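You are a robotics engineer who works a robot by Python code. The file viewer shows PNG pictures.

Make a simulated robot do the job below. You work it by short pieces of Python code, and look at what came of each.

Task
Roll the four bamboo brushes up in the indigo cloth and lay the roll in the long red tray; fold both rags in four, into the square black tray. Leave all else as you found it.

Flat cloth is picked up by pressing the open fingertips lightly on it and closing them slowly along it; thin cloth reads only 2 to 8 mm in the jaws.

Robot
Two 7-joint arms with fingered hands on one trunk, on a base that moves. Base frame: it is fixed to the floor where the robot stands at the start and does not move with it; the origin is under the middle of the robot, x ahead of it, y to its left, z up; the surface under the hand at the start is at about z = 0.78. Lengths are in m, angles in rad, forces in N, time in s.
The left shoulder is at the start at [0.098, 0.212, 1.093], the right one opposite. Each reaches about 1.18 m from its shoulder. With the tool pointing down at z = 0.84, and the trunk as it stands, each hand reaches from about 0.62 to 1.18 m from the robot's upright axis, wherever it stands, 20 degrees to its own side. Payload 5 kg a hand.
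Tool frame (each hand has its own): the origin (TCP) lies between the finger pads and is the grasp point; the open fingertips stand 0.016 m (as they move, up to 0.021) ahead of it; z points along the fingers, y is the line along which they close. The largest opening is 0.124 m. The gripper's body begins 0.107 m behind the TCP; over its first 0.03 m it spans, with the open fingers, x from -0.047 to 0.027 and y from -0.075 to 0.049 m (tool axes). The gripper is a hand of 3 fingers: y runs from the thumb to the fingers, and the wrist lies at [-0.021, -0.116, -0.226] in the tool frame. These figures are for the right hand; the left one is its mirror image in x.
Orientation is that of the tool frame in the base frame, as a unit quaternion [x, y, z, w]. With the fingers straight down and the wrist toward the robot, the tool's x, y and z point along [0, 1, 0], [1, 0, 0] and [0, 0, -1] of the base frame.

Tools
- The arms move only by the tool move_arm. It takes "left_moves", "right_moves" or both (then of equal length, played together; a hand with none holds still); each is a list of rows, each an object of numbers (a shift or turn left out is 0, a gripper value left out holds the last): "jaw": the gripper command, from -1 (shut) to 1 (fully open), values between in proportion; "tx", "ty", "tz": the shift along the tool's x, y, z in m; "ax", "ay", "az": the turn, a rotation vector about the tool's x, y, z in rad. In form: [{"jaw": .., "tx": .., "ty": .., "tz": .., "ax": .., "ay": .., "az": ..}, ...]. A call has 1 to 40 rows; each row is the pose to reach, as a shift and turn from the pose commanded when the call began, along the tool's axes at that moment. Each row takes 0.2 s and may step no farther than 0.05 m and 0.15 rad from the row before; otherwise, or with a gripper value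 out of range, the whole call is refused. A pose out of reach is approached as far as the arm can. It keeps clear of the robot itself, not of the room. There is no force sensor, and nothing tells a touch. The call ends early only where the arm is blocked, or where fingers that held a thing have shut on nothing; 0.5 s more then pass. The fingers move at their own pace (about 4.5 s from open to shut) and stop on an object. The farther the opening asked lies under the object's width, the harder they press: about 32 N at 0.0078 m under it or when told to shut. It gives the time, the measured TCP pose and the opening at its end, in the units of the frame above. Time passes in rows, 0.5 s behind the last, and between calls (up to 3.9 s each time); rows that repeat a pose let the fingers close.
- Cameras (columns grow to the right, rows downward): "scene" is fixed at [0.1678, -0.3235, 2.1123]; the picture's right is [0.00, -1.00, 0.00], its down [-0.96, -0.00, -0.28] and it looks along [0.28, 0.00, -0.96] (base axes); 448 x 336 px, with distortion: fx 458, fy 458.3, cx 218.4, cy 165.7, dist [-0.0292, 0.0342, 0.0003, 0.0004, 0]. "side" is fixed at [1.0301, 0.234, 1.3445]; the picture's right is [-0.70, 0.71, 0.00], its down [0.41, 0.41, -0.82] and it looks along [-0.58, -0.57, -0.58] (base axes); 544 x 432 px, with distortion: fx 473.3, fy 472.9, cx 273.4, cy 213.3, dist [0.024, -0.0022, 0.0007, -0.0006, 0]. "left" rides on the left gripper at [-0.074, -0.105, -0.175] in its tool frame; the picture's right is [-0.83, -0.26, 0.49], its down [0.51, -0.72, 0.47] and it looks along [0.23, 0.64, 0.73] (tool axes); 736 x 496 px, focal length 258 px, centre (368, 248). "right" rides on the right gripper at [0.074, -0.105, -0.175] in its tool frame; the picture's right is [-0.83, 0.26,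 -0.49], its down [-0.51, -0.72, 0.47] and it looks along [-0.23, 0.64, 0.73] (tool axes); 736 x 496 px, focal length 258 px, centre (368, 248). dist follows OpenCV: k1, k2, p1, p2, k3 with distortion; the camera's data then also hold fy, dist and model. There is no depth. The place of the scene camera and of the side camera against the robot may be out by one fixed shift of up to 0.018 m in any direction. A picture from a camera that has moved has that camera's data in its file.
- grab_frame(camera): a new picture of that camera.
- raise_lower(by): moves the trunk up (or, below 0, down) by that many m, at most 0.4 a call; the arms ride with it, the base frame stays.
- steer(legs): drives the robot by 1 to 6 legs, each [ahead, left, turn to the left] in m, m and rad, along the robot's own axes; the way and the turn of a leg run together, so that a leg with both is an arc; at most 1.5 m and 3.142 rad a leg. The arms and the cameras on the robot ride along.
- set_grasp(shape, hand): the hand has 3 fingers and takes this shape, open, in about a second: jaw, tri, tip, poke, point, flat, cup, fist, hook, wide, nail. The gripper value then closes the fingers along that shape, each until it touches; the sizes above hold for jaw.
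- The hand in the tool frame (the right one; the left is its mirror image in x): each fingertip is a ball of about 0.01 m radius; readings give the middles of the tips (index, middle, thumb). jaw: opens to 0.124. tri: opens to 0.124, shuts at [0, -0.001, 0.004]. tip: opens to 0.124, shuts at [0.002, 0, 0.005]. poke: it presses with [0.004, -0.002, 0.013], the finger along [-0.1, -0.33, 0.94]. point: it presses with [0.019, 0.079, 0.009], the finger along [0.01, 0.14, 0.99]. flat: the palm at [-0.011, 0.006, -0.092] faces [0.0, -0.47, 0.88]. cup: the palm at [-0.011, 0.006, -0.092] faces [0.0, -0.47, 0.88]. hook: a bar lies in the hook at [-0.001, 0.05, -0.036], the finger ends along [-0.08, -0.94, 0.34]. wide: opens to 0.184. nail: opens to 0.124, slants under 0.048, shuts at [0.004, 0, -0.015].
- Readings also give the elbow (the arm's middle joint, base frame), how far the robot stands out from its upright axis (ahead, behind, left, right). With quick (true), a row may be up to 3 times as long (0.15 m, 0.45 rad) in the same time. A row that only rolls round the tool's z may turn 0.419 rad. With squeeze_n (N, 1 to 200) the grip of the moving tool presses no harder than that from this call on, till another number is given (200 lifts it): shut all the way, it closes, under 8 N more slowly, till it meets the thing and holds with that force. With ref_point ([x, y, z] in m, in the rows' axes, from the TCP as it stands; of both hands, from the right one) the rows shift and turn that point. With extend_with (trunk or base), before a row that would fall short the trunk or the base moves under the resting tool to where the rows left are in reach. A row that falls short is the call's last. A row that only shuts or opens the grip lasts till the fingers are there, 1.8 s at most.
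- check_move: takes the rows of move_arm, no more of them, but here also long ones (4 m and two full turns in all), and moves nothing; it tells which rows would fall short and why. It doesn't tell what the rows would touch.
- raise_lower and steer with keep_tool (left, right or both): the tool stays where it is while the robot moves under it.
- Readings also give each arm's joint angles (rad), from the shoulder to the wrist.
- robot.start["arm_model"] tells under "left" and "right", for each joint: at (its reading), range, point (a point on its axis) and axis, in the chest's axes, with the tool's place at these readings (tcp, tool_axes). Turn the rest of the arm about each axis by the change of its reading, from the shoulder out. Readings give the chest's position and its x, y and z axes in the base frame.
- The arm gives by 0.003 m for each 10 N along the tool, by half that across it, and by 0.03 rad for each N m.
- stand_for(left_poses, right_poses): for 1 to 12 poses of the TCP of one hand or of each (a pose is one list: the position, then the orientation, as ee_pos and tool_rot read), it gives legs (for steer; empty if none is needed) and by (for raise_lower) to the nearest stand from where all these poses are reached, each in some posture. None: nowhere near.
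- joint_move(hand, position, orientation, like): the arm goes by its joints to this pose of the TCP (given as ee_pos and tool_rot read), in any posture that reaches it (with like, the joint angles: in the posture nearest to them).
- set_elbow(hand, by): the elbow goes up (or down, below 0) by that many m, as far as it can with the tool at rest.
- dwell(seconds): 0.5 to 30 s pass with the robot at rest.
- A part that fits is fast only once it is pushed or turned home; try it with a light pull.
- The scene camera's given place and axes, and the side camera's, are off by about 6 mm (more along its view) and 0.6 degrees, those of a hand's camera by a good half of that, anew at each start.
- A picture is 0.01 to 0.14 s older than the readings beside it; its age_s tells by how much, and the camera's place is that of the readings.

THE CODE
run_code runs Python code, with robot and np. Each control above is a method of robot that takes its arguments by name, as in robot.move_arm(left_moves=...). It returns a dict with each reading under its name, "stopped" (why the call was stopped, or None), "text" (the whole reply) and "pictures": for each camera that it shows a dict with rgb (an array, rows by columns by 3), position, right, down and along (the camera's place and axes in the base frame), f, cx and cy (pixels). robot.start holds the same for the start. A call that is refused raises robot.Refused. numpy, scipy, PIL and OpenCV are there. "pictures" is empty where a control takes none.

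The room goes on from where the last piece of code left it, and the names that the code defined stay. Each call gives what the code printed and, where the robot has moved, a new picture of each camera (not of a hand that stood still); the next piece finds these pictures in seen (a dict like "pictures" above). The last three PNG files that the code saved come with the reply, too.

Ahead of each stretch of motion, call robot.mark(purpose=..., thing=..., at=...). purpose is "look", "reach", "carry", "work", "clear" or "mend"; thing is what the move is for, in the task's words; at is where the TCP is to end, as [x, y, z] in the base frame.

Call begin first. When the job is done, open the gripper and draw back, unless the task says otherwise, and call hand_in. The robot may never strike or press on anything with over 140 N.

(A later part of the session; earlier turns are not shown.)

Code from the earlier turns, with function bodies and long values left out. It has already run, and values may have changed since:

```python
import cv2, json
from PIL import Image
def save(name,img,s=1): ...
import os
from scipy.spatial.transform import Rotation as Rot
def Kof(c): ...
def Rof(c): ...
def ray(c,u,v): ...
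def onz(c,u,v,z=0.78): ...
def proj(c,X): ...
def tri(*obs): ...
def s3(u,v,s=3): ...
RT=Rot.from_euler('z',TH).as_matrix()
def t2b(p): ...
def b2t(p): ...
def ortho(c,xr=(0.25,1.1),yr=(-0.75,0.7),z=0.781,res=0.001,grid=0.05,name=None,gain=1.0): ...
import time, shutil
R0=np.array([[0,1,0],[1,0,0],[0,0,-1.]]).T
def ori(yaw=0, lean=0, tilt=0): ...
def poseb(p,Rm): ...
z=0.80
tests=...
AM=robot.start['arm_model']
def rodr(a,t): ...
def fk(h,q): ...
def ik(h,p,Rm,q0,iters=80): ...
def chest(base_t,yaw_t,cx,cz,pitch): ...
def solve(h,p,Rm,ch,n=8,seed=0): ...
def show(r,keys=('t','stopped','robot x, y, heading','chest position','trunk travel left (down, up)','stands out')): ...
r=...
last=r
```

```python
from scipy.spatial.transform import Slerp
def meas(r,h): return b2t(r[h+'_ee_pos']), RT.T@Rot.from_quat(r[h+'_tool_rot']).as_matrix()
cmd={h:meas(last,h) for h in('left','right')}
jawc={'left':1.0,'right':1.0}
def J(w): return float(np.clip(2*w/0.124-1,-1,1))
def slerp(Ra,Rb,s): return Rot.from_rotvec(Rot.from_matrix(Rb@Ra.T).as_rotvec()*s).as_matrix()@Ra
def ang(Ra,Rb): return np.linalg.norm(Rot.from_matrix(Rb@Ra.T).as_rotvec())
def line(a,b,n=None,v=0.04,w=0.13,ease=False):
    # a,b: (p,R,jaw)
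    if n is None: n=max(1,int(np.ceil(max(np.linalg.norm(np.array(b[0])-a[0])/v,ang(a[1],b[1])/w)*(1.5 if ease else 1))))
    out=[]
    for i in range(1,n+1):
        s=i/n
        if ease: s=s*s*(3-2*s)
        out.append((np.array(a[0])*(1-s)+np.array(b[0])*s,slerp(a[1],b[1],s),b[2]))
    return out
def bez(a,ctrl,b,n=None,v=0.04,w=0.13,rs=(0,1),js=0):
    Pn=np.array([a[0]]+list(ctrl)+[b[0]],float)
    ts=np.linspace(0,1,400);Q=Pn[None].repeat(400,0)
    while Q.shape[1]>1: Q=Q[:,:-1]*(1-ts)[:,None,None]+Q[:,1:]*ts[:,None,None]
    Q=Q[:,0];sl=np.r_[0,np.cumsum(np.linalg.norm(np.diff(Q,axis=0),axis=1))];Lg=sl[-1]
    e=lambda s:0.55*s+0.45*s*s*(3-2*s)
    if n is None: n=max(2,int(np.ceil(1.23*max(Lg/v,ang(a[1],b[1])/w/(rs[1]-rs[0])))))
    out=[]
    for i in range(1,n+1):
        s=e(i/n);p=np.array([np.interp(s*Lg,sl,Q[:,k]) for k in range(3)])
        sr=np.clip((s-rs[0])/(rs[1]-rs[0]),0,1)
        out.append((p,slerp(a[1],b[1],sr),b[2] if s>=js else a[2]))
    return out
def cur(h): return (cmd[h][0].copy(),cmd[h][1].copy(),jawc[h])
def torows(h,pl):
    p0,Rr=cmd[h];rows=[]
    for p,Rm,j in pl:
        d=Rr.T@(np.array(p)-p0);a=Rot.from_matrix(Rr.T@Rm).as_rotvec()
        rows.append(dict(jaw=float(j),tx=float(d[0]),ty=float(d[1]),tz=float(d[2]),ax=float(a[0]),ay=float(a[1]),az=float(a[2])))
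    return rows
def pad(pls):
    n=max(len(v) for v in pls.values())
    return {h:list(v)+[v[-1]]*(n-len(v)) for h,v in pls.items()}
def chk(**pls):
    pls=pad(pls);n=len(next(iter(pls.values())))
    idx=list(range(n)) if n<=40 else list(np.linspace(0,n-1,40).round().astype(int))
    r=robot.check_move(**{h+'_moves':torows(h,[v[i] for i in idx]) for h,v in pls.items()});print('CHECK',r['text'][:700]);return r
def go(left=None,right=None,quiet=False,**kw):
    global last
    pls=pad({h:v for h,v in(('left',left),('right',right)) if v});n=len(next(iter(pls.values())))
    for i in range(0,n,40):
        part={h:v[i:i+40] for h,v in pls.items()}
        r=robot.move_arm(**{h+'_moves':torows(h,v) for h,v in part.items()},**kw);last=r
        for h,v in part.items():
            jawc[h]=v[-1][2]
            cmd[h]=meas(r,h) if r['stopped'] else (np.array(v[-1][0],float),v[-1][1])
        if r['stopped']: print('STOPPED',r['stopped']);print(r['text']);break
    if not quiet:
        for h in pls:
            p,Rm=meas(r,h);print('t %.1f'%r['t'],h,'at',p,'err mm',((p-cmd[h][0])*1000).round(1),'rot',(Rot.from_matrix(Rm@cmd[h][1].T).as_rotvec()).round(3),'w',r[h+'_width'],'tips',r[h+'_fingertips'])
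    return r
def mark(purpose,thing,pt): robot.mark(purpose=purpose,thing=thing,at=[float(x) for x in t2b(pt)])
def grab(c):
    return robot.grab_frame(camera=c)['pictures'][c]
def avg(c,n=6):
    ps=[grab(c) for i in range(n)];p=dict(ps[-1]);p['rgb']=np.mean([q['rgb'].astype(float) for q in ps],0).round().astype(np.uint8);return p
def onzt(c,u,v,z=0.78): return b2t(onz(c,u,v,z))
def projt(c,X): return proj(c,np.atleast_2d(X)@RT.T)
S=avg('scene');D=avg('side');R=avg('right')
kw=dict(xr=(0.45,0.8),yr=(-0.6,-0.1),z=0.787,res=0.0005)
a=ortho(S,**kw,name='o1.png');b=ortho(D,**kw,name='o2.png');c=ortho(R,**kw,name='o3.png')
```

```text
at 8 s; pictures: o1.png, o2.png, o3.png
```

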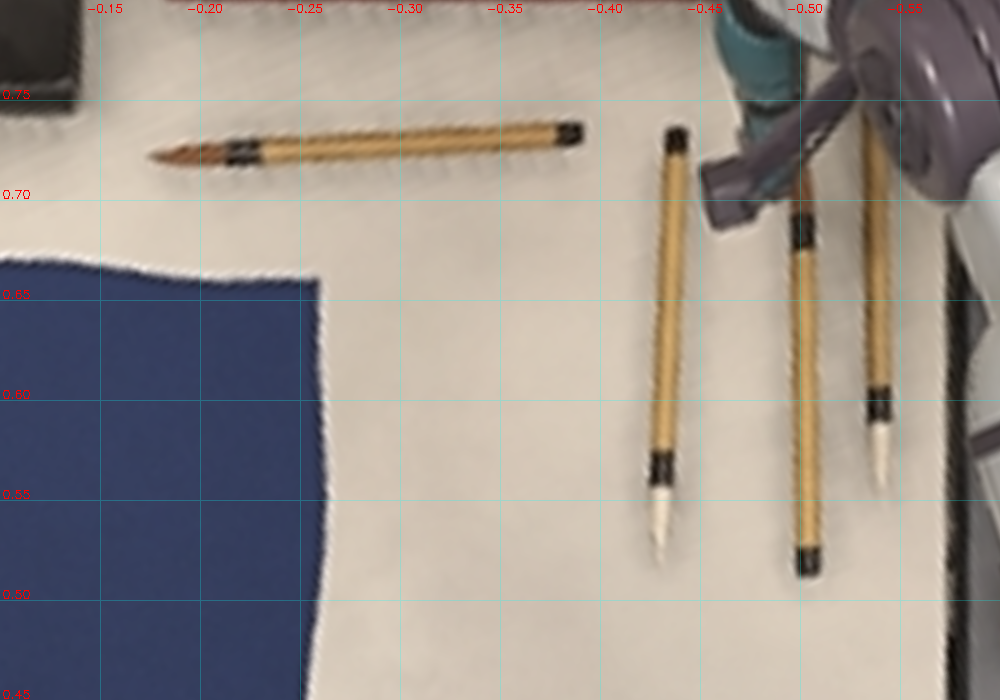

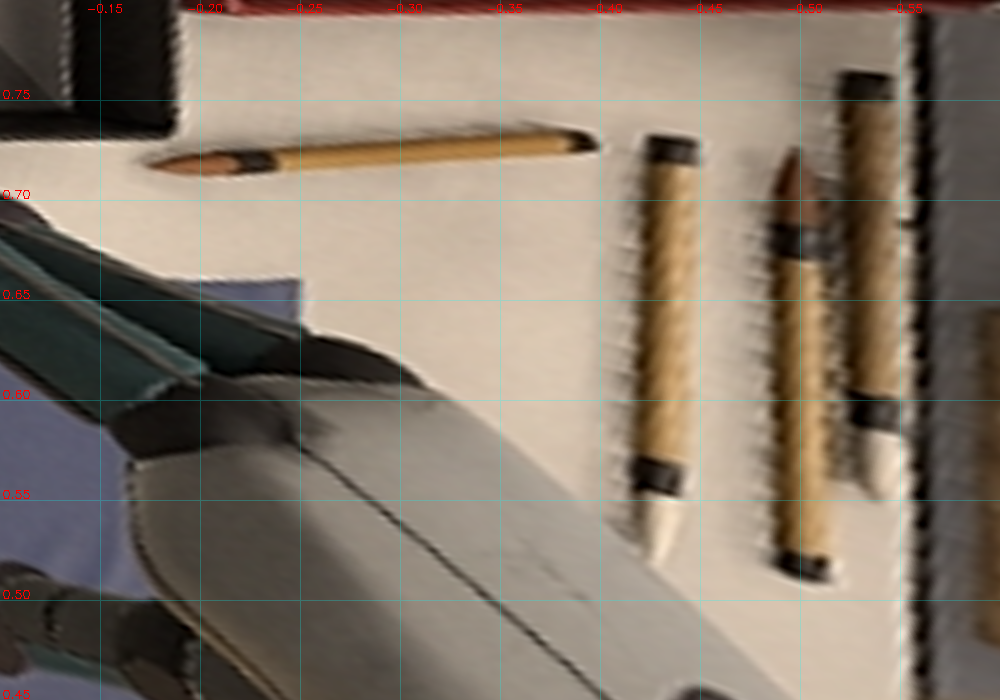

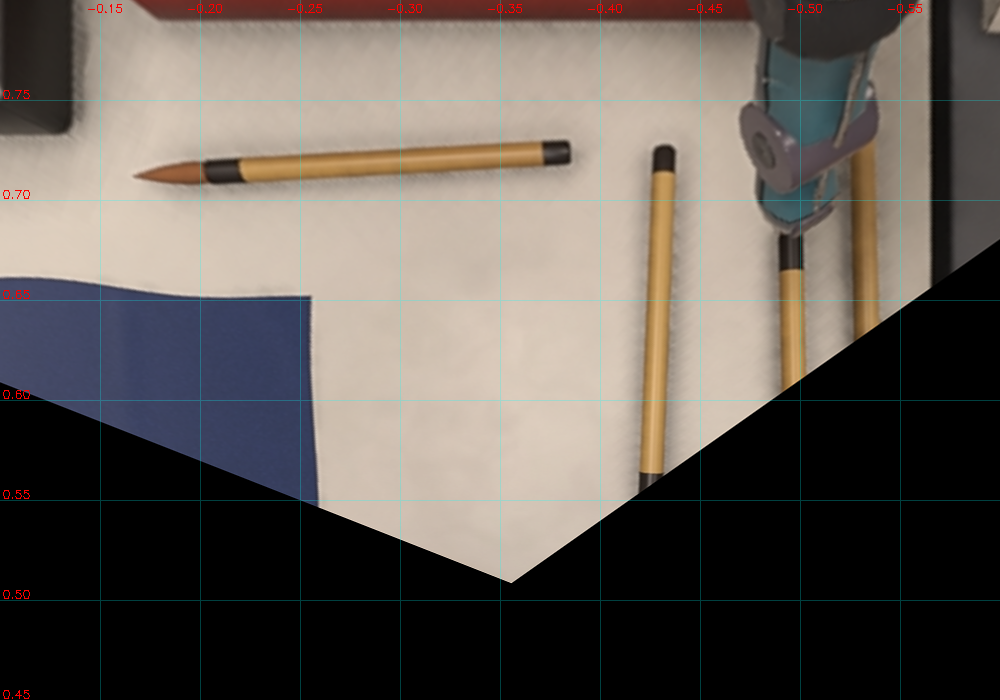

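```python
b1=np.array([0.7185,-0.283]);Rb1=ori(3.15)
mark('reach','first bamboo brush',[*b1,0.79])
r=robot.set_grasp(shape='nail',hand='right');print(r['right_fingertips'],r['right_width'])
pl=bez(cur('right'),[[*b1,0.92]],([*b1,0.83],Rb1,J(0.024)),v=0.03)
chk(right=pl)
go(right=pl,squeeze_n=5)
```

```text
[[0.0006, 0.0705, 0.0036], [-0.0129, -0.0047, -0.0547], [0.0, -0.0715, 0.0022]] 0.1161
CHECK every row is in reach
right fingertips at the last pose, as now bent (base frame): [[0.612, -0.572, 0.827], [0.537, -0.559, 0.886], [0.477, -0.523, 0.828]]
t 11.3 right at [ 0.7185 -0.283   0.8298] err mm [ 0.  -0.  -0.2] rot [-0.003  0.002 -0.   ] w 0.0273 tips [[0.0045, 0.0217, -0.0153], [-0.0128, -0.0043, -0.0567], [0.0032, -0.0253, -0.0165]]
at 11 s; pictures: scene, right, side
```

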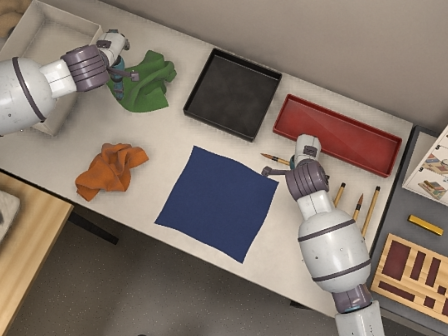

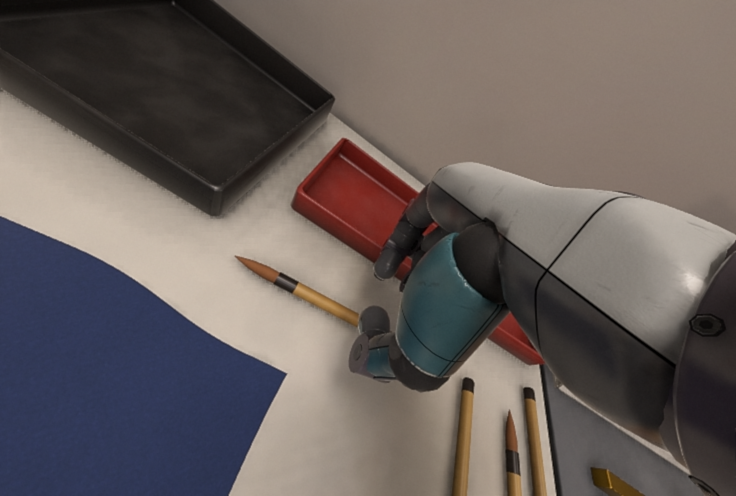

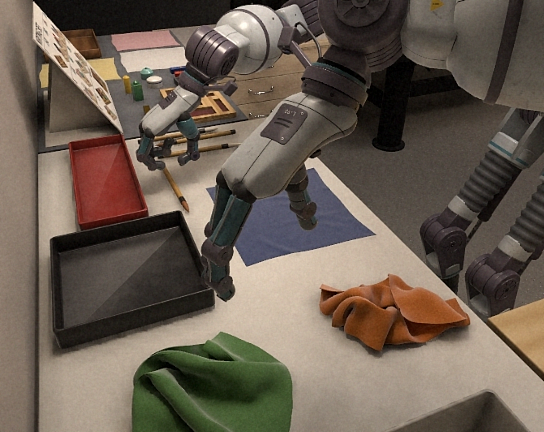

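```python
R1=R;R=avg('right',4);D=avg('side',4);S=avg('scene')
def crop(c,box,s,name=None,pts=None):
    x0,y0,x1,y1=box;im=cv2.resize(c['rgb'][y0:y1,x0:x1],None,fx=s,fy=s,interpolation=cv2.INTER_CUBIC).copy()
    if pts is not None:
        for u,v in projt(c,pts): cv2.circle(im,(int((u-x0+.5)*s),int((v-y0+.5)*s)),3,(0,255,0),-1)
    if name: Image.fromarray(im).save(name)
    return im
def tipsT(r,h):
    p,Rm=meas(r,h);return p+np.array(r[h+'_fingertips'])@Rm.T
tp=tipsT(last,'right');print(tp)
crop(R,(220,200,480,420),4,'a.png',tp);crop(D,(110,100,250,220),7,'b.png',tp)
kw=dict(xr=(0.45,0.8),yr=(-0.6,-0.1),z=0.787,res=0.0005)
ortho(R,**kw,name='o3.png');
```

```text
[[ 0.74   -0.2773  0.845 ]
 [ 0.715  -0.2958  0.8866]
 [ 0.6931 -0.2812  0.8463]]
at 11 s; pictures: a.png, b.png, o3.png
```

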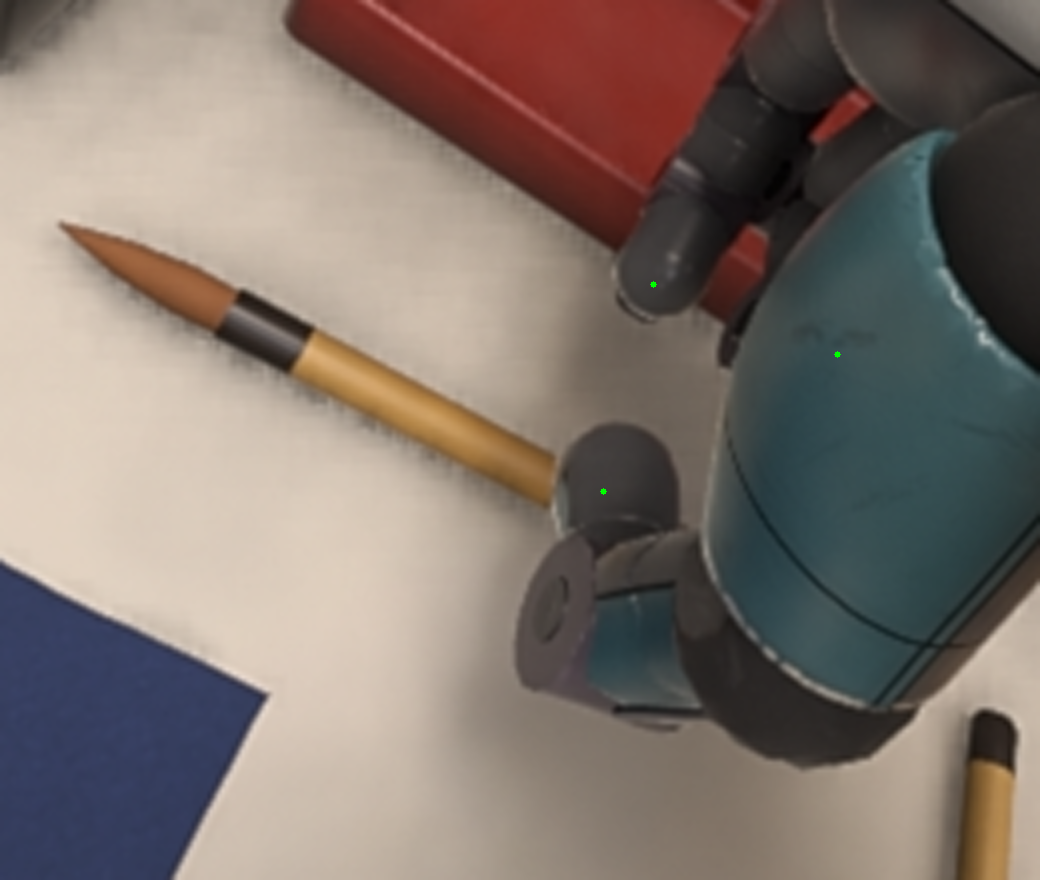

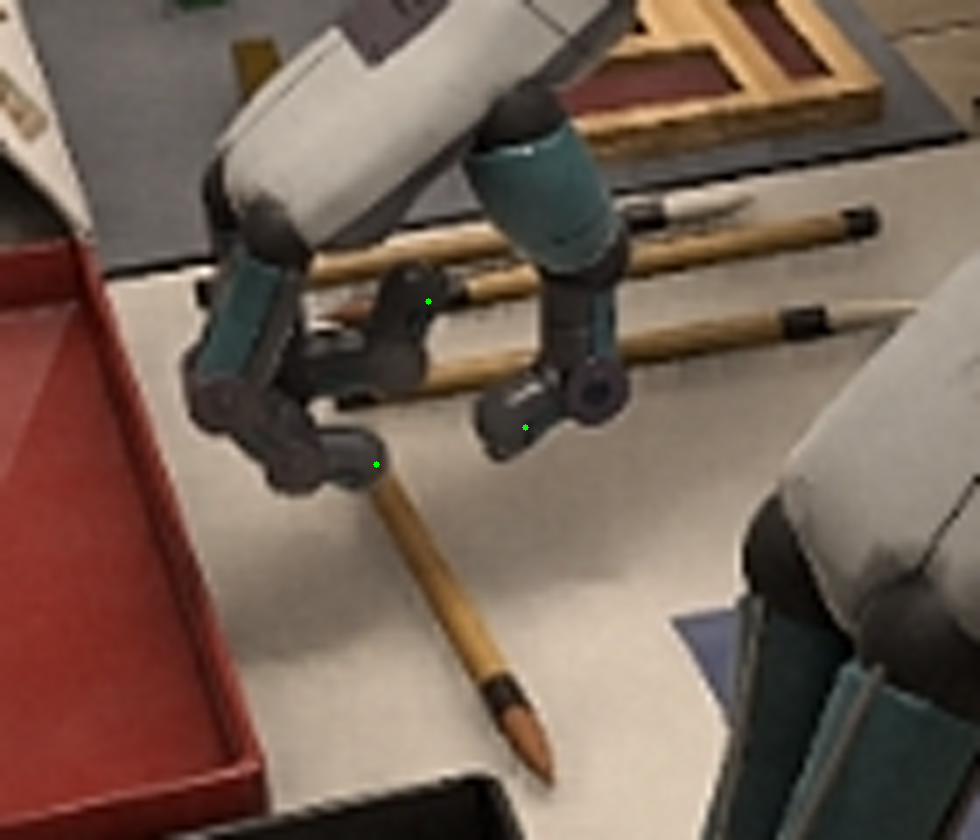

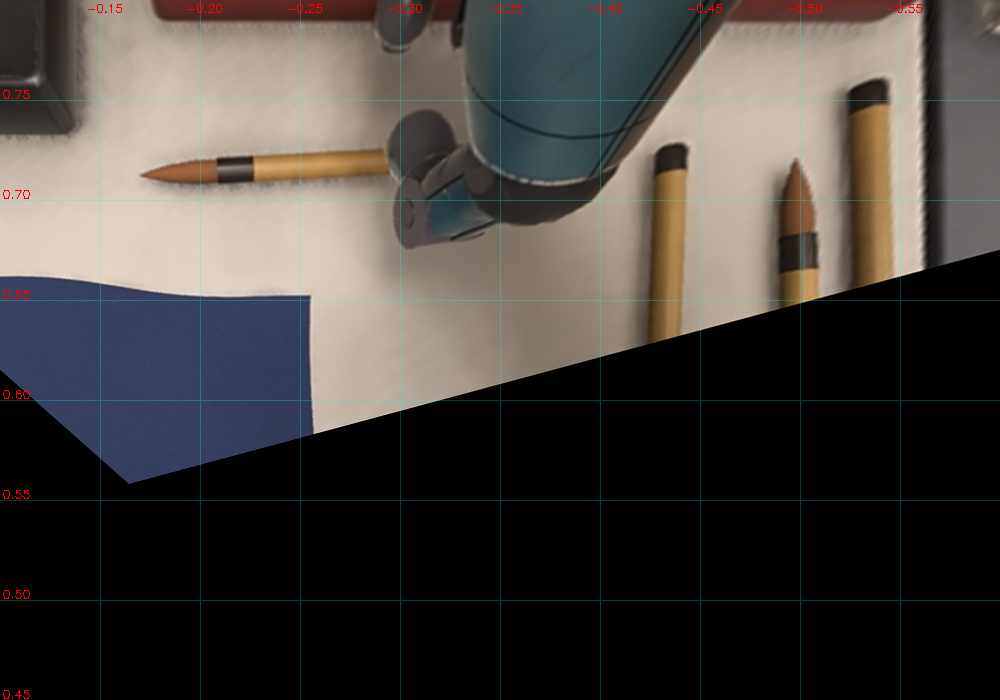

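```python
pg=np.array([0.7195,-0.284,0.0])
def at(p,z): return np.array([p[0],p[1],z])
go(right=line(cur('right'),(at(pg,0.780),Rb1,J(0.022)),n=5,ease=True))
for z in (0.777,0.7745,0.772):
    r=go(right=[(at(pg,z),Rb1,J(0.022))])
    if meas(r,'right')[0][2]-z>0.0006: break
crop(grab('right'),(220,200,480,420),4,'a.png',tipsT(last,'right'));crop(grab('side'),(110,100,250,220),7,'b.png',tipsT(last,'right'));
```

```text
t 12.8 right at [ 0.7193 -0.2843  0.7835] err mm [-0.2 -0.3  3.5] rot [-0.003  0.002  0.003] w 0.0226 tips [[0.005, 0.0207, -0.0144], [-0.0128, -0.0043, -0.0567], [0.0032, -0.0211, -0.0167]]
t 13.4 right at [ 0.7195 -0.284   0.7831] err mm [-0.  -0.   6.1] rot [-0.002  0.001  0.003] w 0.0229 tips [[0.005, 0.0207, -0.0144], [-0.0128, -0.0043, -0.0567], [0.0018, -0.0209, -0.018]]
at 13 s; pictures: scene, right, side, a.png, b.png
```

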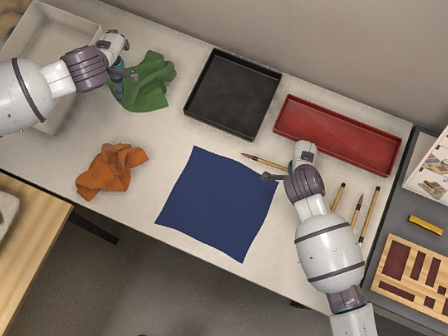

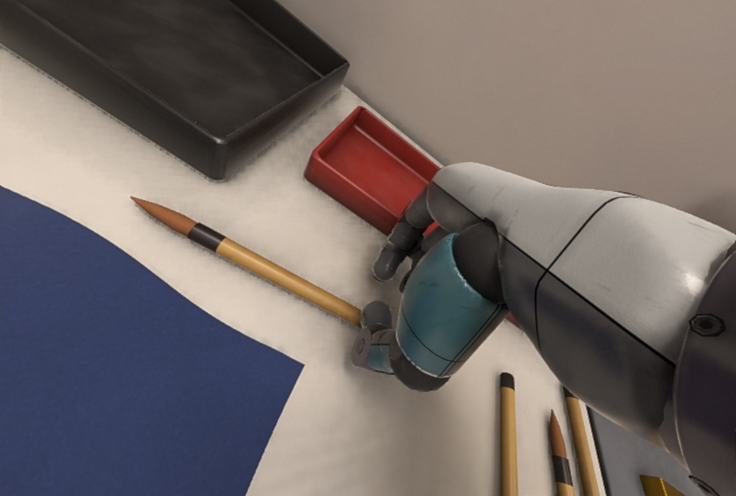

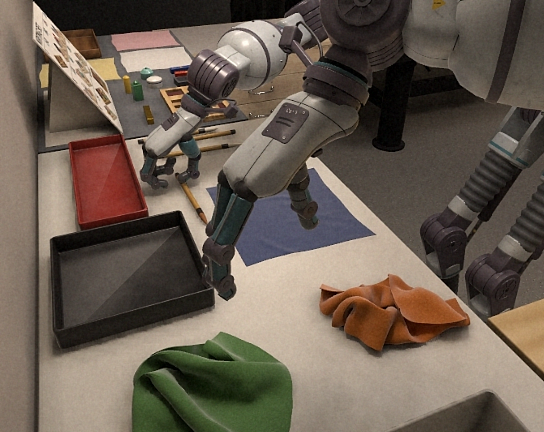

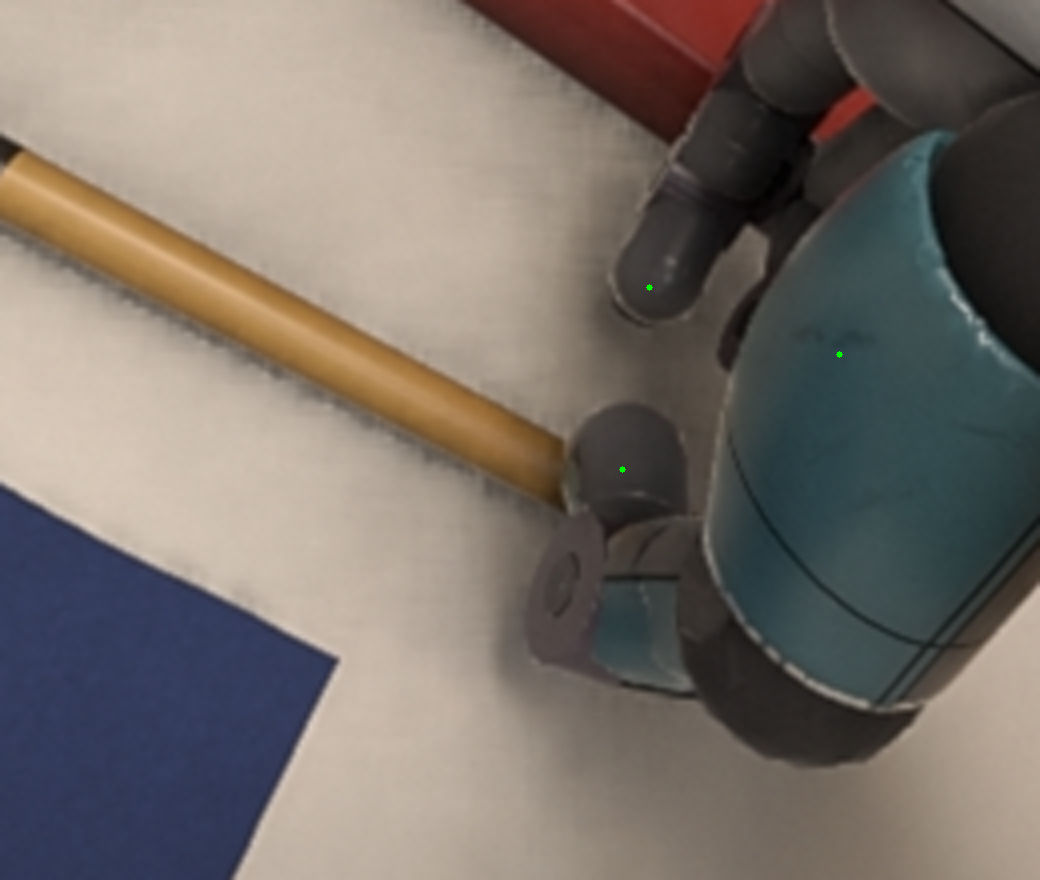

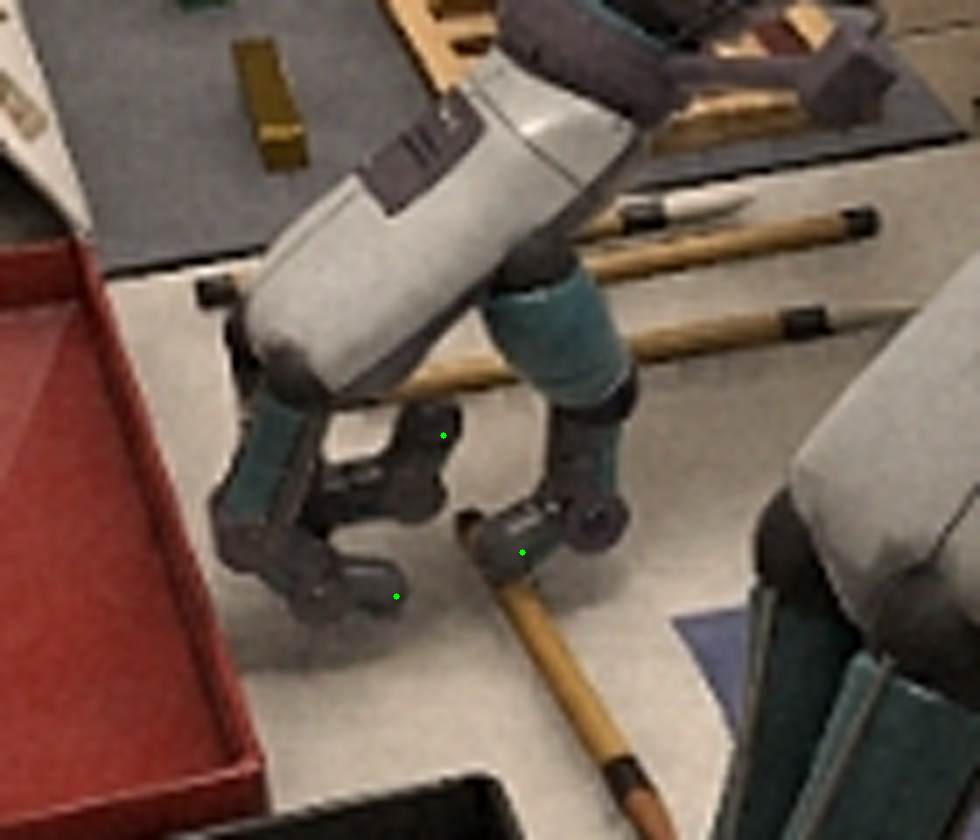

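```python
R2=R;R=avg('right',4);D=avg('side',4);S=avg('scene')
kw=dict(xr=(0.6,0.82),yr=(-0.6,-0.05),z=0.787,res=0.0005)
Image.fromarray(np.vstack([ortho(S,**kw),ortho(D,**kw),ortho(R,**kw)])).save('o1.png')
print(tipsT(last,'right'));print(last['text'])
```

```text
[[ 0.7399 -0.2778  0.7975]
 [ 0.716  -0.2969  0.8398]
 [ 0.6985 -0.2834  0.8011]]
t: 13.4
left_ee_pos: [0.7457, -0.0565, 1.0103]
left_tool_rot: [0.707, 0.707, 0.0, 0.004]
left_width: 0.1238
left_shape: jaw
left_fingertips: [[-0.0096, 0.0713, 0.0039], [0.0157, 0.0718, 0.0052], [-0.0004, -0.0721, 0.0021]]
left_joint angles: [1.822, 1.018, -1.515, 1.731, 0.883, -1.272, 1.244]
left_elbow: [0.4121, 0.349, 1.257]
right_ee_pos: [0.545, -0.5489, 0.7831]
right_tool_rot: [0.821, 0.571, -0.001, 0.0]
right_width: 0.0229
right_shape: nail
right_fingertips: [[0.005, 0.0207, -0.0144], [-0.0128, -0.0043, -0.0567], [0.0018, -0.0209, -0.018]]
right_joint angles: [1.19, 0.621, -1.018, 1.525, 0.541, -1.089, 0.768]
right_elbow: [0.0012, -0.6339, 1.0241]
right joints allow a turn about the tool's z of: [2.793, -2.443]
trunk travel left (down, up): [-0.482, 0.082]
robot x, y, heading: [-0.1458, -0.0605, -0.419]
stands out: [0.9, 0.26, 0.68, 0.56]
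chest position: [-0.1073, -0.0753, 1.3]
chest axes: [[0.8465, -0.3786, -0.3743], [0.4082, 0.9129, -0.0002], [0.3417, -0.1526, 0.9273]]
at 13 s; pictures: o1.png
```

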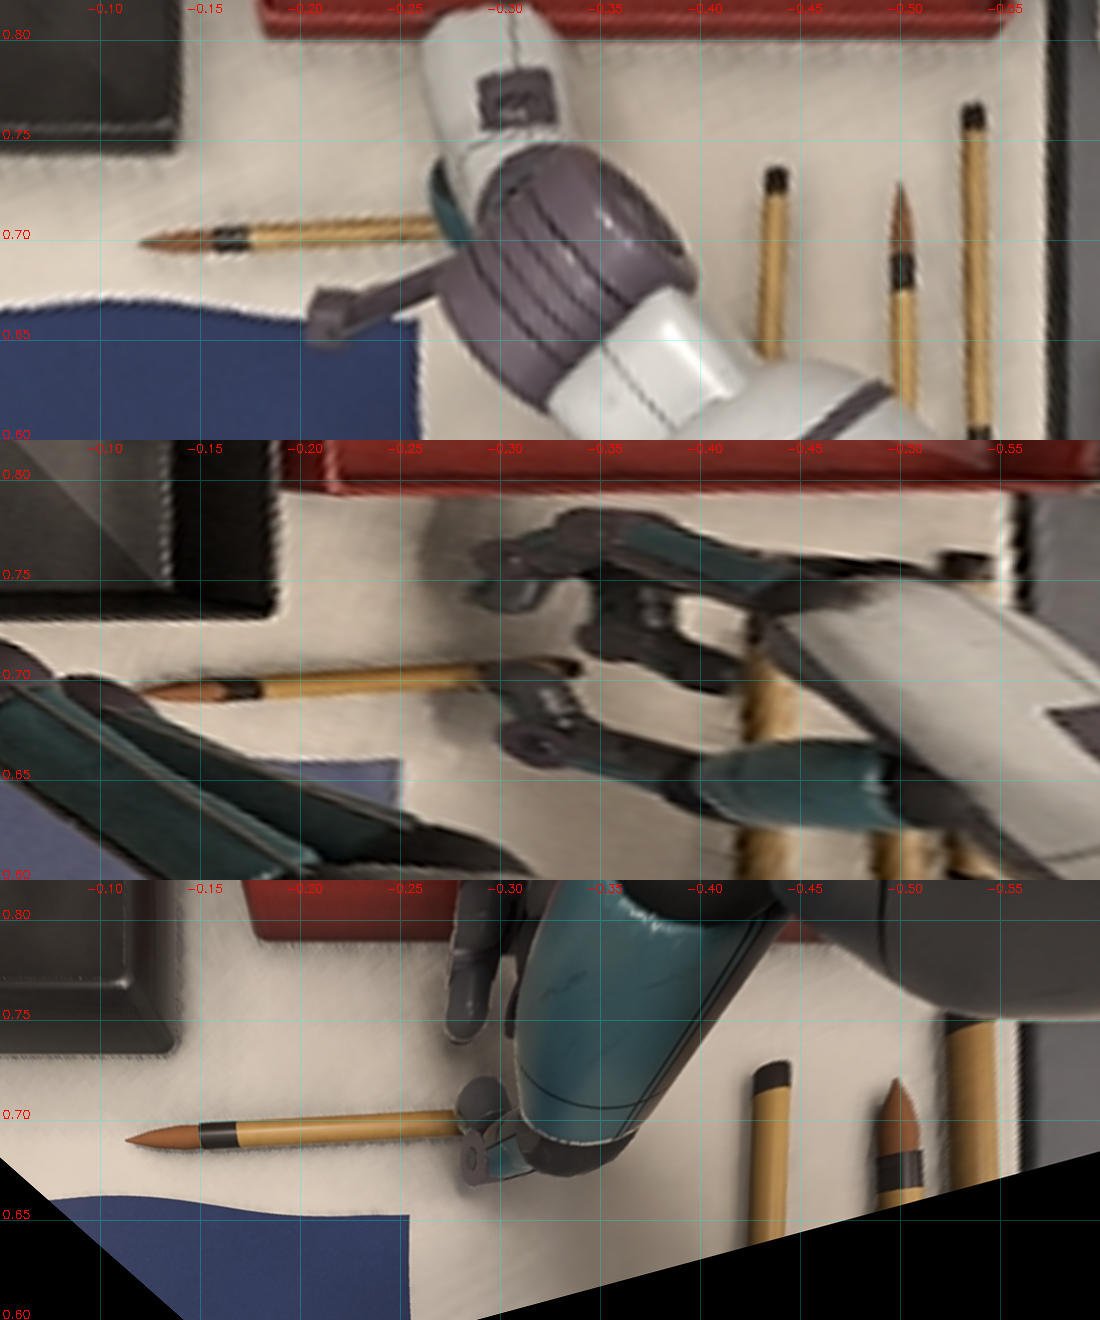

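```python
pg=np.array([0.6965,-0.232,0.0])
mark('mend','first bamboo brush',at(pg,0.78))
a=cur('right')
pl=bez(a,[at(a[0],0.822),at(pg,0.822)],(at(pg,0.795),Rb1,J(0.024)),v=0.02)
go(right=pl)
R=grab('right');kw=dict(xr=(0.6,0.82),yr=(-0.45,-0.05),z=0.787,res=0.0005)
ortho(R,**kw,name='o1.png');print(tipsT(last,'right'))
```

```text
t 14.9 right at [ 0.697  -0.2325  0.795 ] err mm [ 0.5 -0.5  0. ] rot [-0.006  0.001 -0.   ] w 0.0248 tips [[0.0052, 0.022, -0.0147], [-0.0128, -0.0043, -0.0567], [0.0037, -0.0224, -0.0156]]
[[ 0.7187 -0.226   0.8096]
 [ 0.6935 -0.2452  0.8518]
 [ 0.6745 -0.2299  0.8106]]
at 15 s; pictures: scene, right, side, o1.png
```

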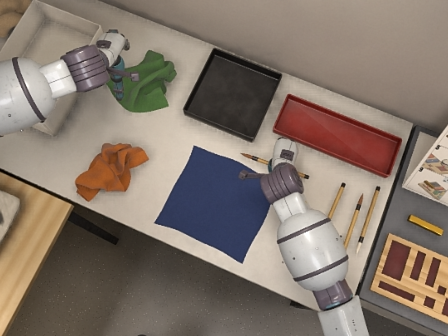

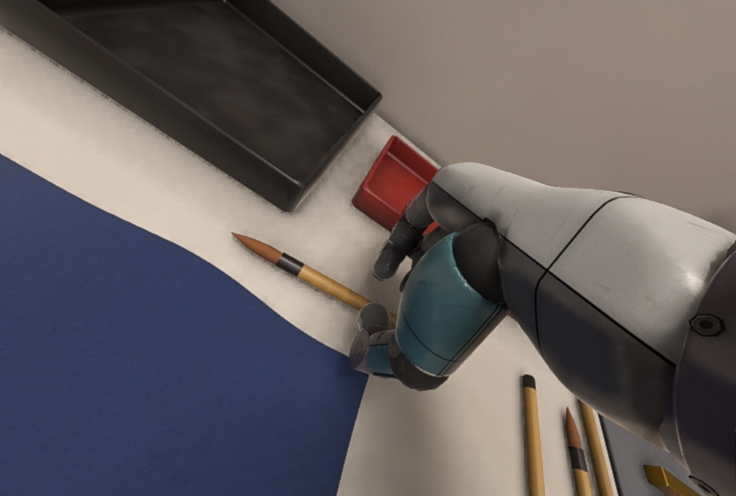

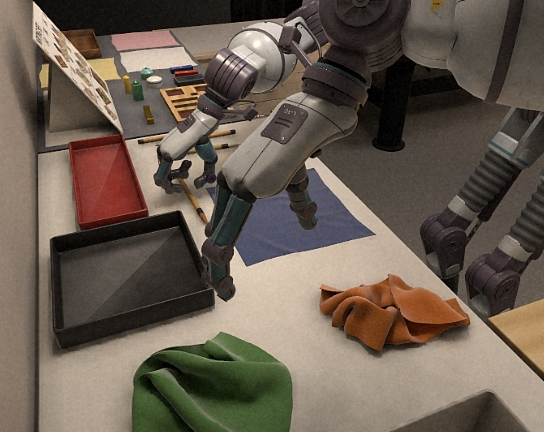

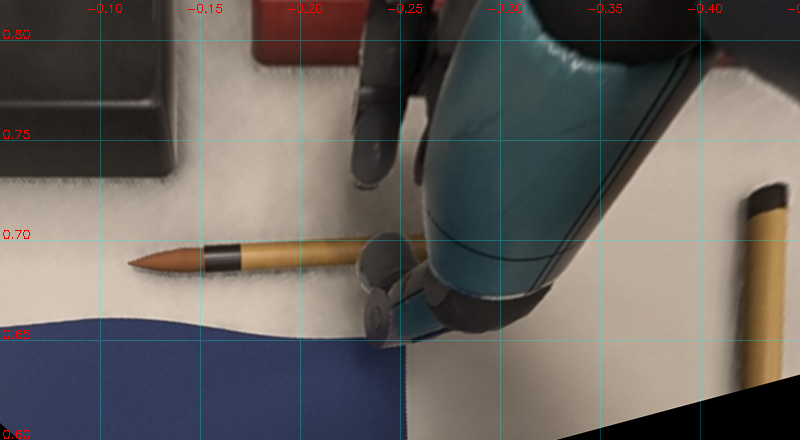

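```python
pg=np.array([0.6950,-0.232,0.0])
mark('reach','first bamboo brush',at(pg,0.777))
r=go(right=line(cur('right'),(at(pg,0.778),Rb1,J(0.024)),n=3))
for z in (0.776,0.774,0.772):
    if meas(r,'right')[0][2]-cmd['right'][0][2]>0.0005: break
    r=go(right=[(at(pg,z),Rb1,J(0.024))])
crop(grab('right'),(220,200,480,420),4,'a.png',tipsT(last,'right'));print(tipsT(last,'right'))
```

```text
t 15.8 right at [ 0.6953 -0.2325  0.7777] err mm [ 0.3 -0.5 -0.3] rot [-0.003  0.002 -0.   ] w 0.0248 tips [[0.0052, 0.022, -0.0147], [-0.0128, -0.0043, -0.0567], [0.0037, -0.0224, -0.0156]]
t 16.4 right at [ 0.6951 -0.2326  0.7755] err mm [ 0.1 -0.6 -0.5] rot [-0.003  0.002 -0.   ] w 0.0248 tips [[0.0052, 0.022, -0.0147], [-0.0128, -0.0043, -0.0567], [0.0037, -0.0224, -0.0156]]
t 16.8 right at [ 0.6954 -0.2325  0.7739] err mm [ 0.4 -0.5 -0.1] rot [-0.003  0.002 -0.   ] w 0.025 tips [[0.0052, 0.022, -0.0147], [-0.0128, -0.0043, -0.0567], [0.0037, -0.0224, -0.0156]]
t 17.4 right at [ 0.6955 -0.2327  0.7733] err mm [ 0.5 -0.7  1.3] rot [-0.003 -0.001 -0.   ] w 0.0252 tips [[0.0049, 0.0225, -0.0154], [-0.0128, -0.0043, -0.0567], [0.0037, -0.0224, -0.0156]]
[[ 0.7177 -0.2266  0.7887]
 [ 0.6919 -0.2456  0.83  ]
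 [ 0.6729 -0.2302  0.7889]]
at 17 s; pictures: scene, right, side, a.png
```

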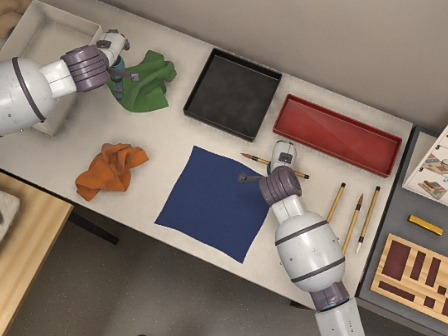

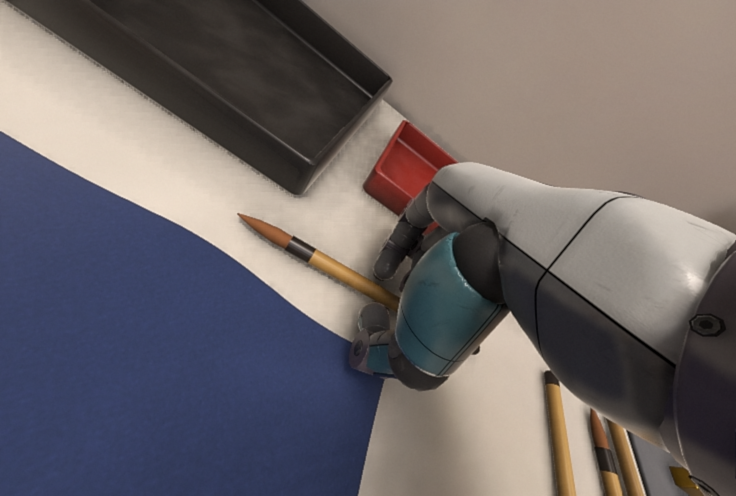

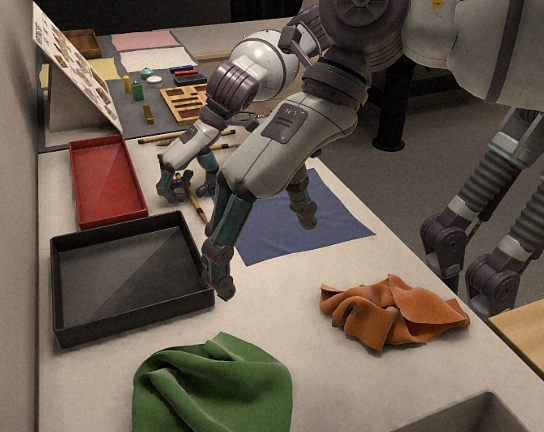

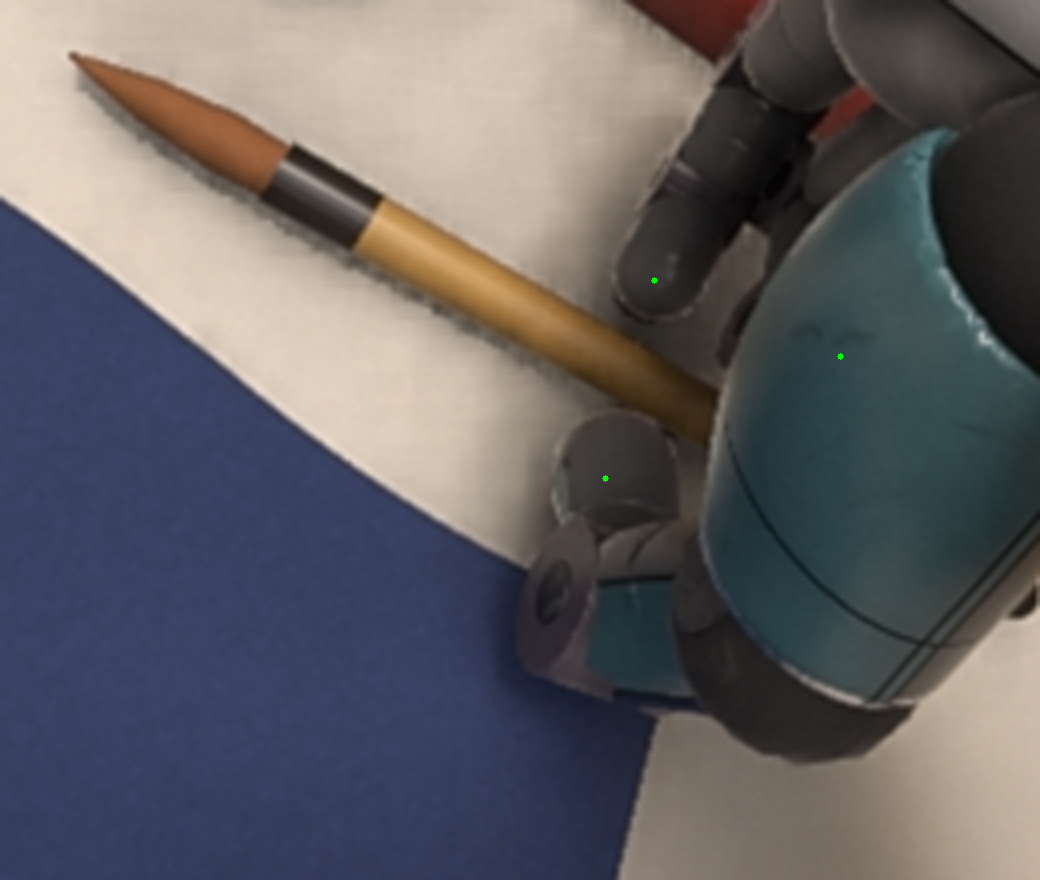

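```python
go(right=[(at(pg,0.7728),Rb1,-1)]*2,squeeze_n=5)
mark('carry','first bamboo brush',[0.455,-0.125,0.785])
go(right=[(at(pg,0.7728+0.008*i),Rb1,-1) for i in range(1,5)])
crop(grab('right'),(220,200,480,420),4,'a.png',tipsT(last,'right'));crop(grab('side'),(110,100,250,240),7,'b.png');
```

```text
t 19.4 right at [ 0.6954 -0.2325  0.7732] err mm [ 0.4 -0.5  0.4] rot [-0.003  0.002 -0.   ] w 0.0068 tips [[0.0057, 0.0125, -0.0147], [-0.0131, -0.0049, -0.0658], [0.0028, -0.0161, -0.0156]]
t 20.7 right at [ 0.6947 -0.2326  0.8041] err mm [-0.3 -0.6 -0.7] rot [-0.003  0.002 -0.   ] w 0.0065 tips [[0.0062, 0.0118, -0.0139], [-0.0129, -0.0041, -0.0682], [0.0028, -0.0161, -0.0156]]
at 21 s; pictures: scene, right, side, a.png, b.png
```

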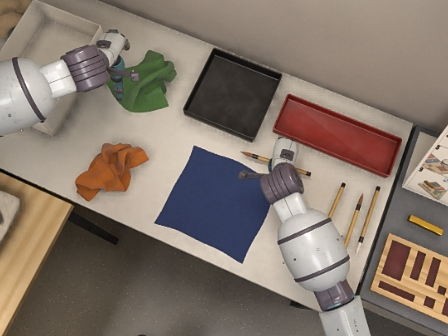

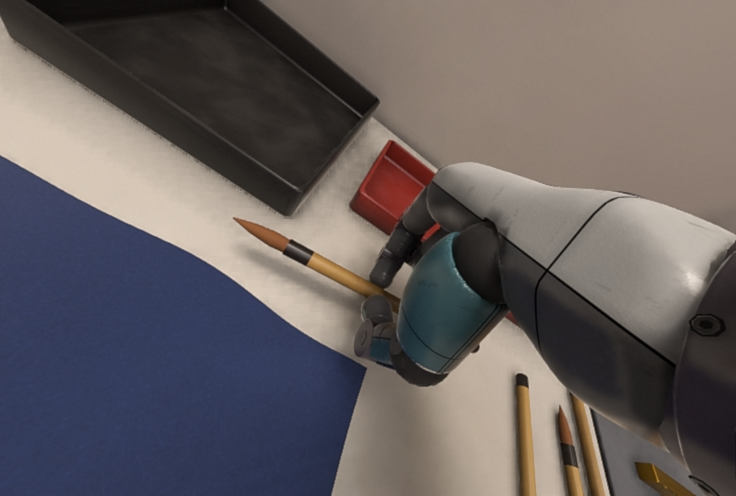

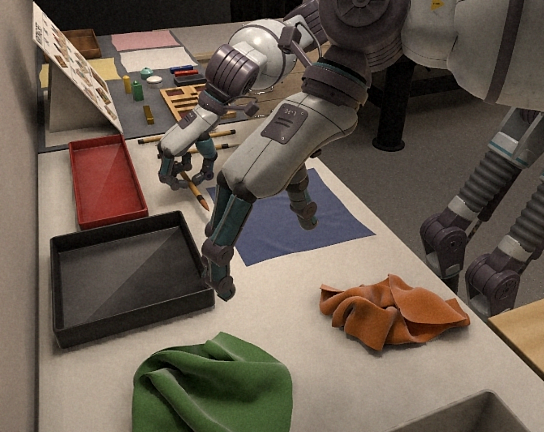

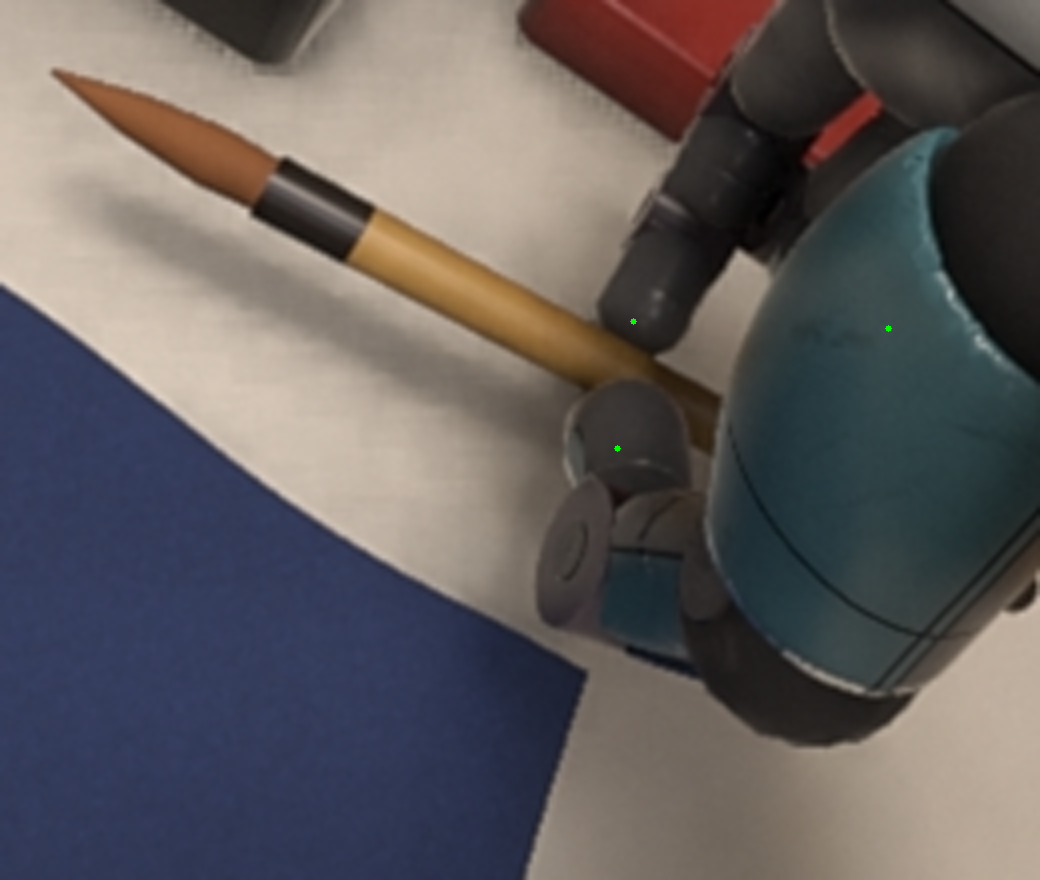

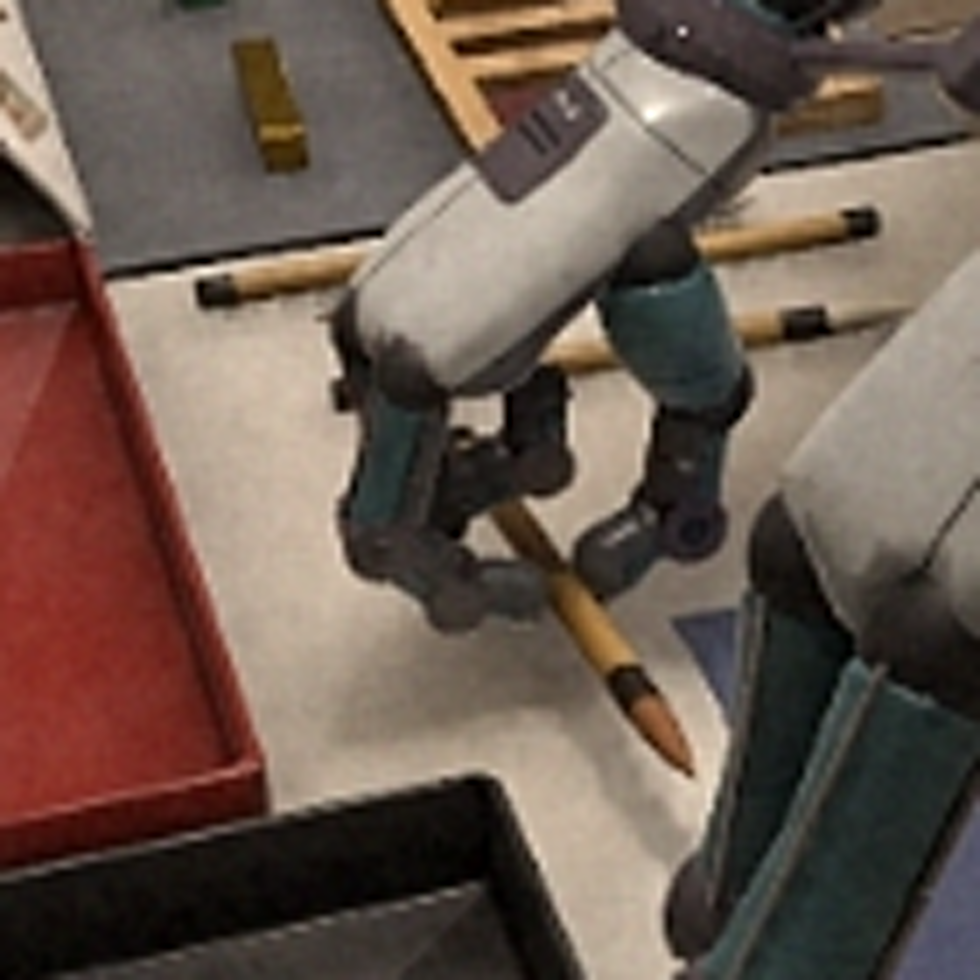

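```python
def intool(c,r,h,u,v,zt):
    p,Rm=meas(r,h);o,d=ray(c,u,v);o=Rm.T@(b2t(o)-p);d=Rm.T@b2t(d);return o+d*(zt-o[2])/d[2]
R=grab('right')
print(intool(R,last,'right',233,217.5,-0.0125),intool(R,last,'right',310,258.5,-0.0125),intool(R,last,'right',365,288,-0.0125))
pp=np.array([0.454,-0.119,0.7785])
pl=bez(cur('right'),[[0.68,-0.225,0.86],[0.46,-0.122,0.86]],(at(pp,0.787),ori(0),-1),v=0.04)+[(at(pp,0.782),ori(0),-1),(pp,ori(0),-1)]
chk(right=pl)
go(right=pl)
ortho(grab('right'),xr=(0.35,0.7),yr=(-0.3,0.1),z=0.783,res=0.0005,name='o1.png');
```

```text
[ 0.1194 -0.0026 -0.0125] [ 0.0616 -0.0011 -0.0125] [ 0.0139  0.0001 -0.0125]
CHECK every row is in reach
right fingertips at the last pose, as now bent (base frame): [[0.382, -0.291, 0.792], [0.359, -0.302, 0.846], [0.355, -0.283, 0.794]]
t 23.5 right at [ 0.4546 -0.1195  0.7784] err mm [ 0.6 -0.5 -0.1] rot [-0.004  0.005 -0.003] w 0.0065 tips [[0.0062, 0.0118, -0.0139], [-0.0129, -0.0041, -0.0682], [0.0028, -0.0161, -0.0156]]
at 24 s; pictures: scene, right, side, o1.png
```

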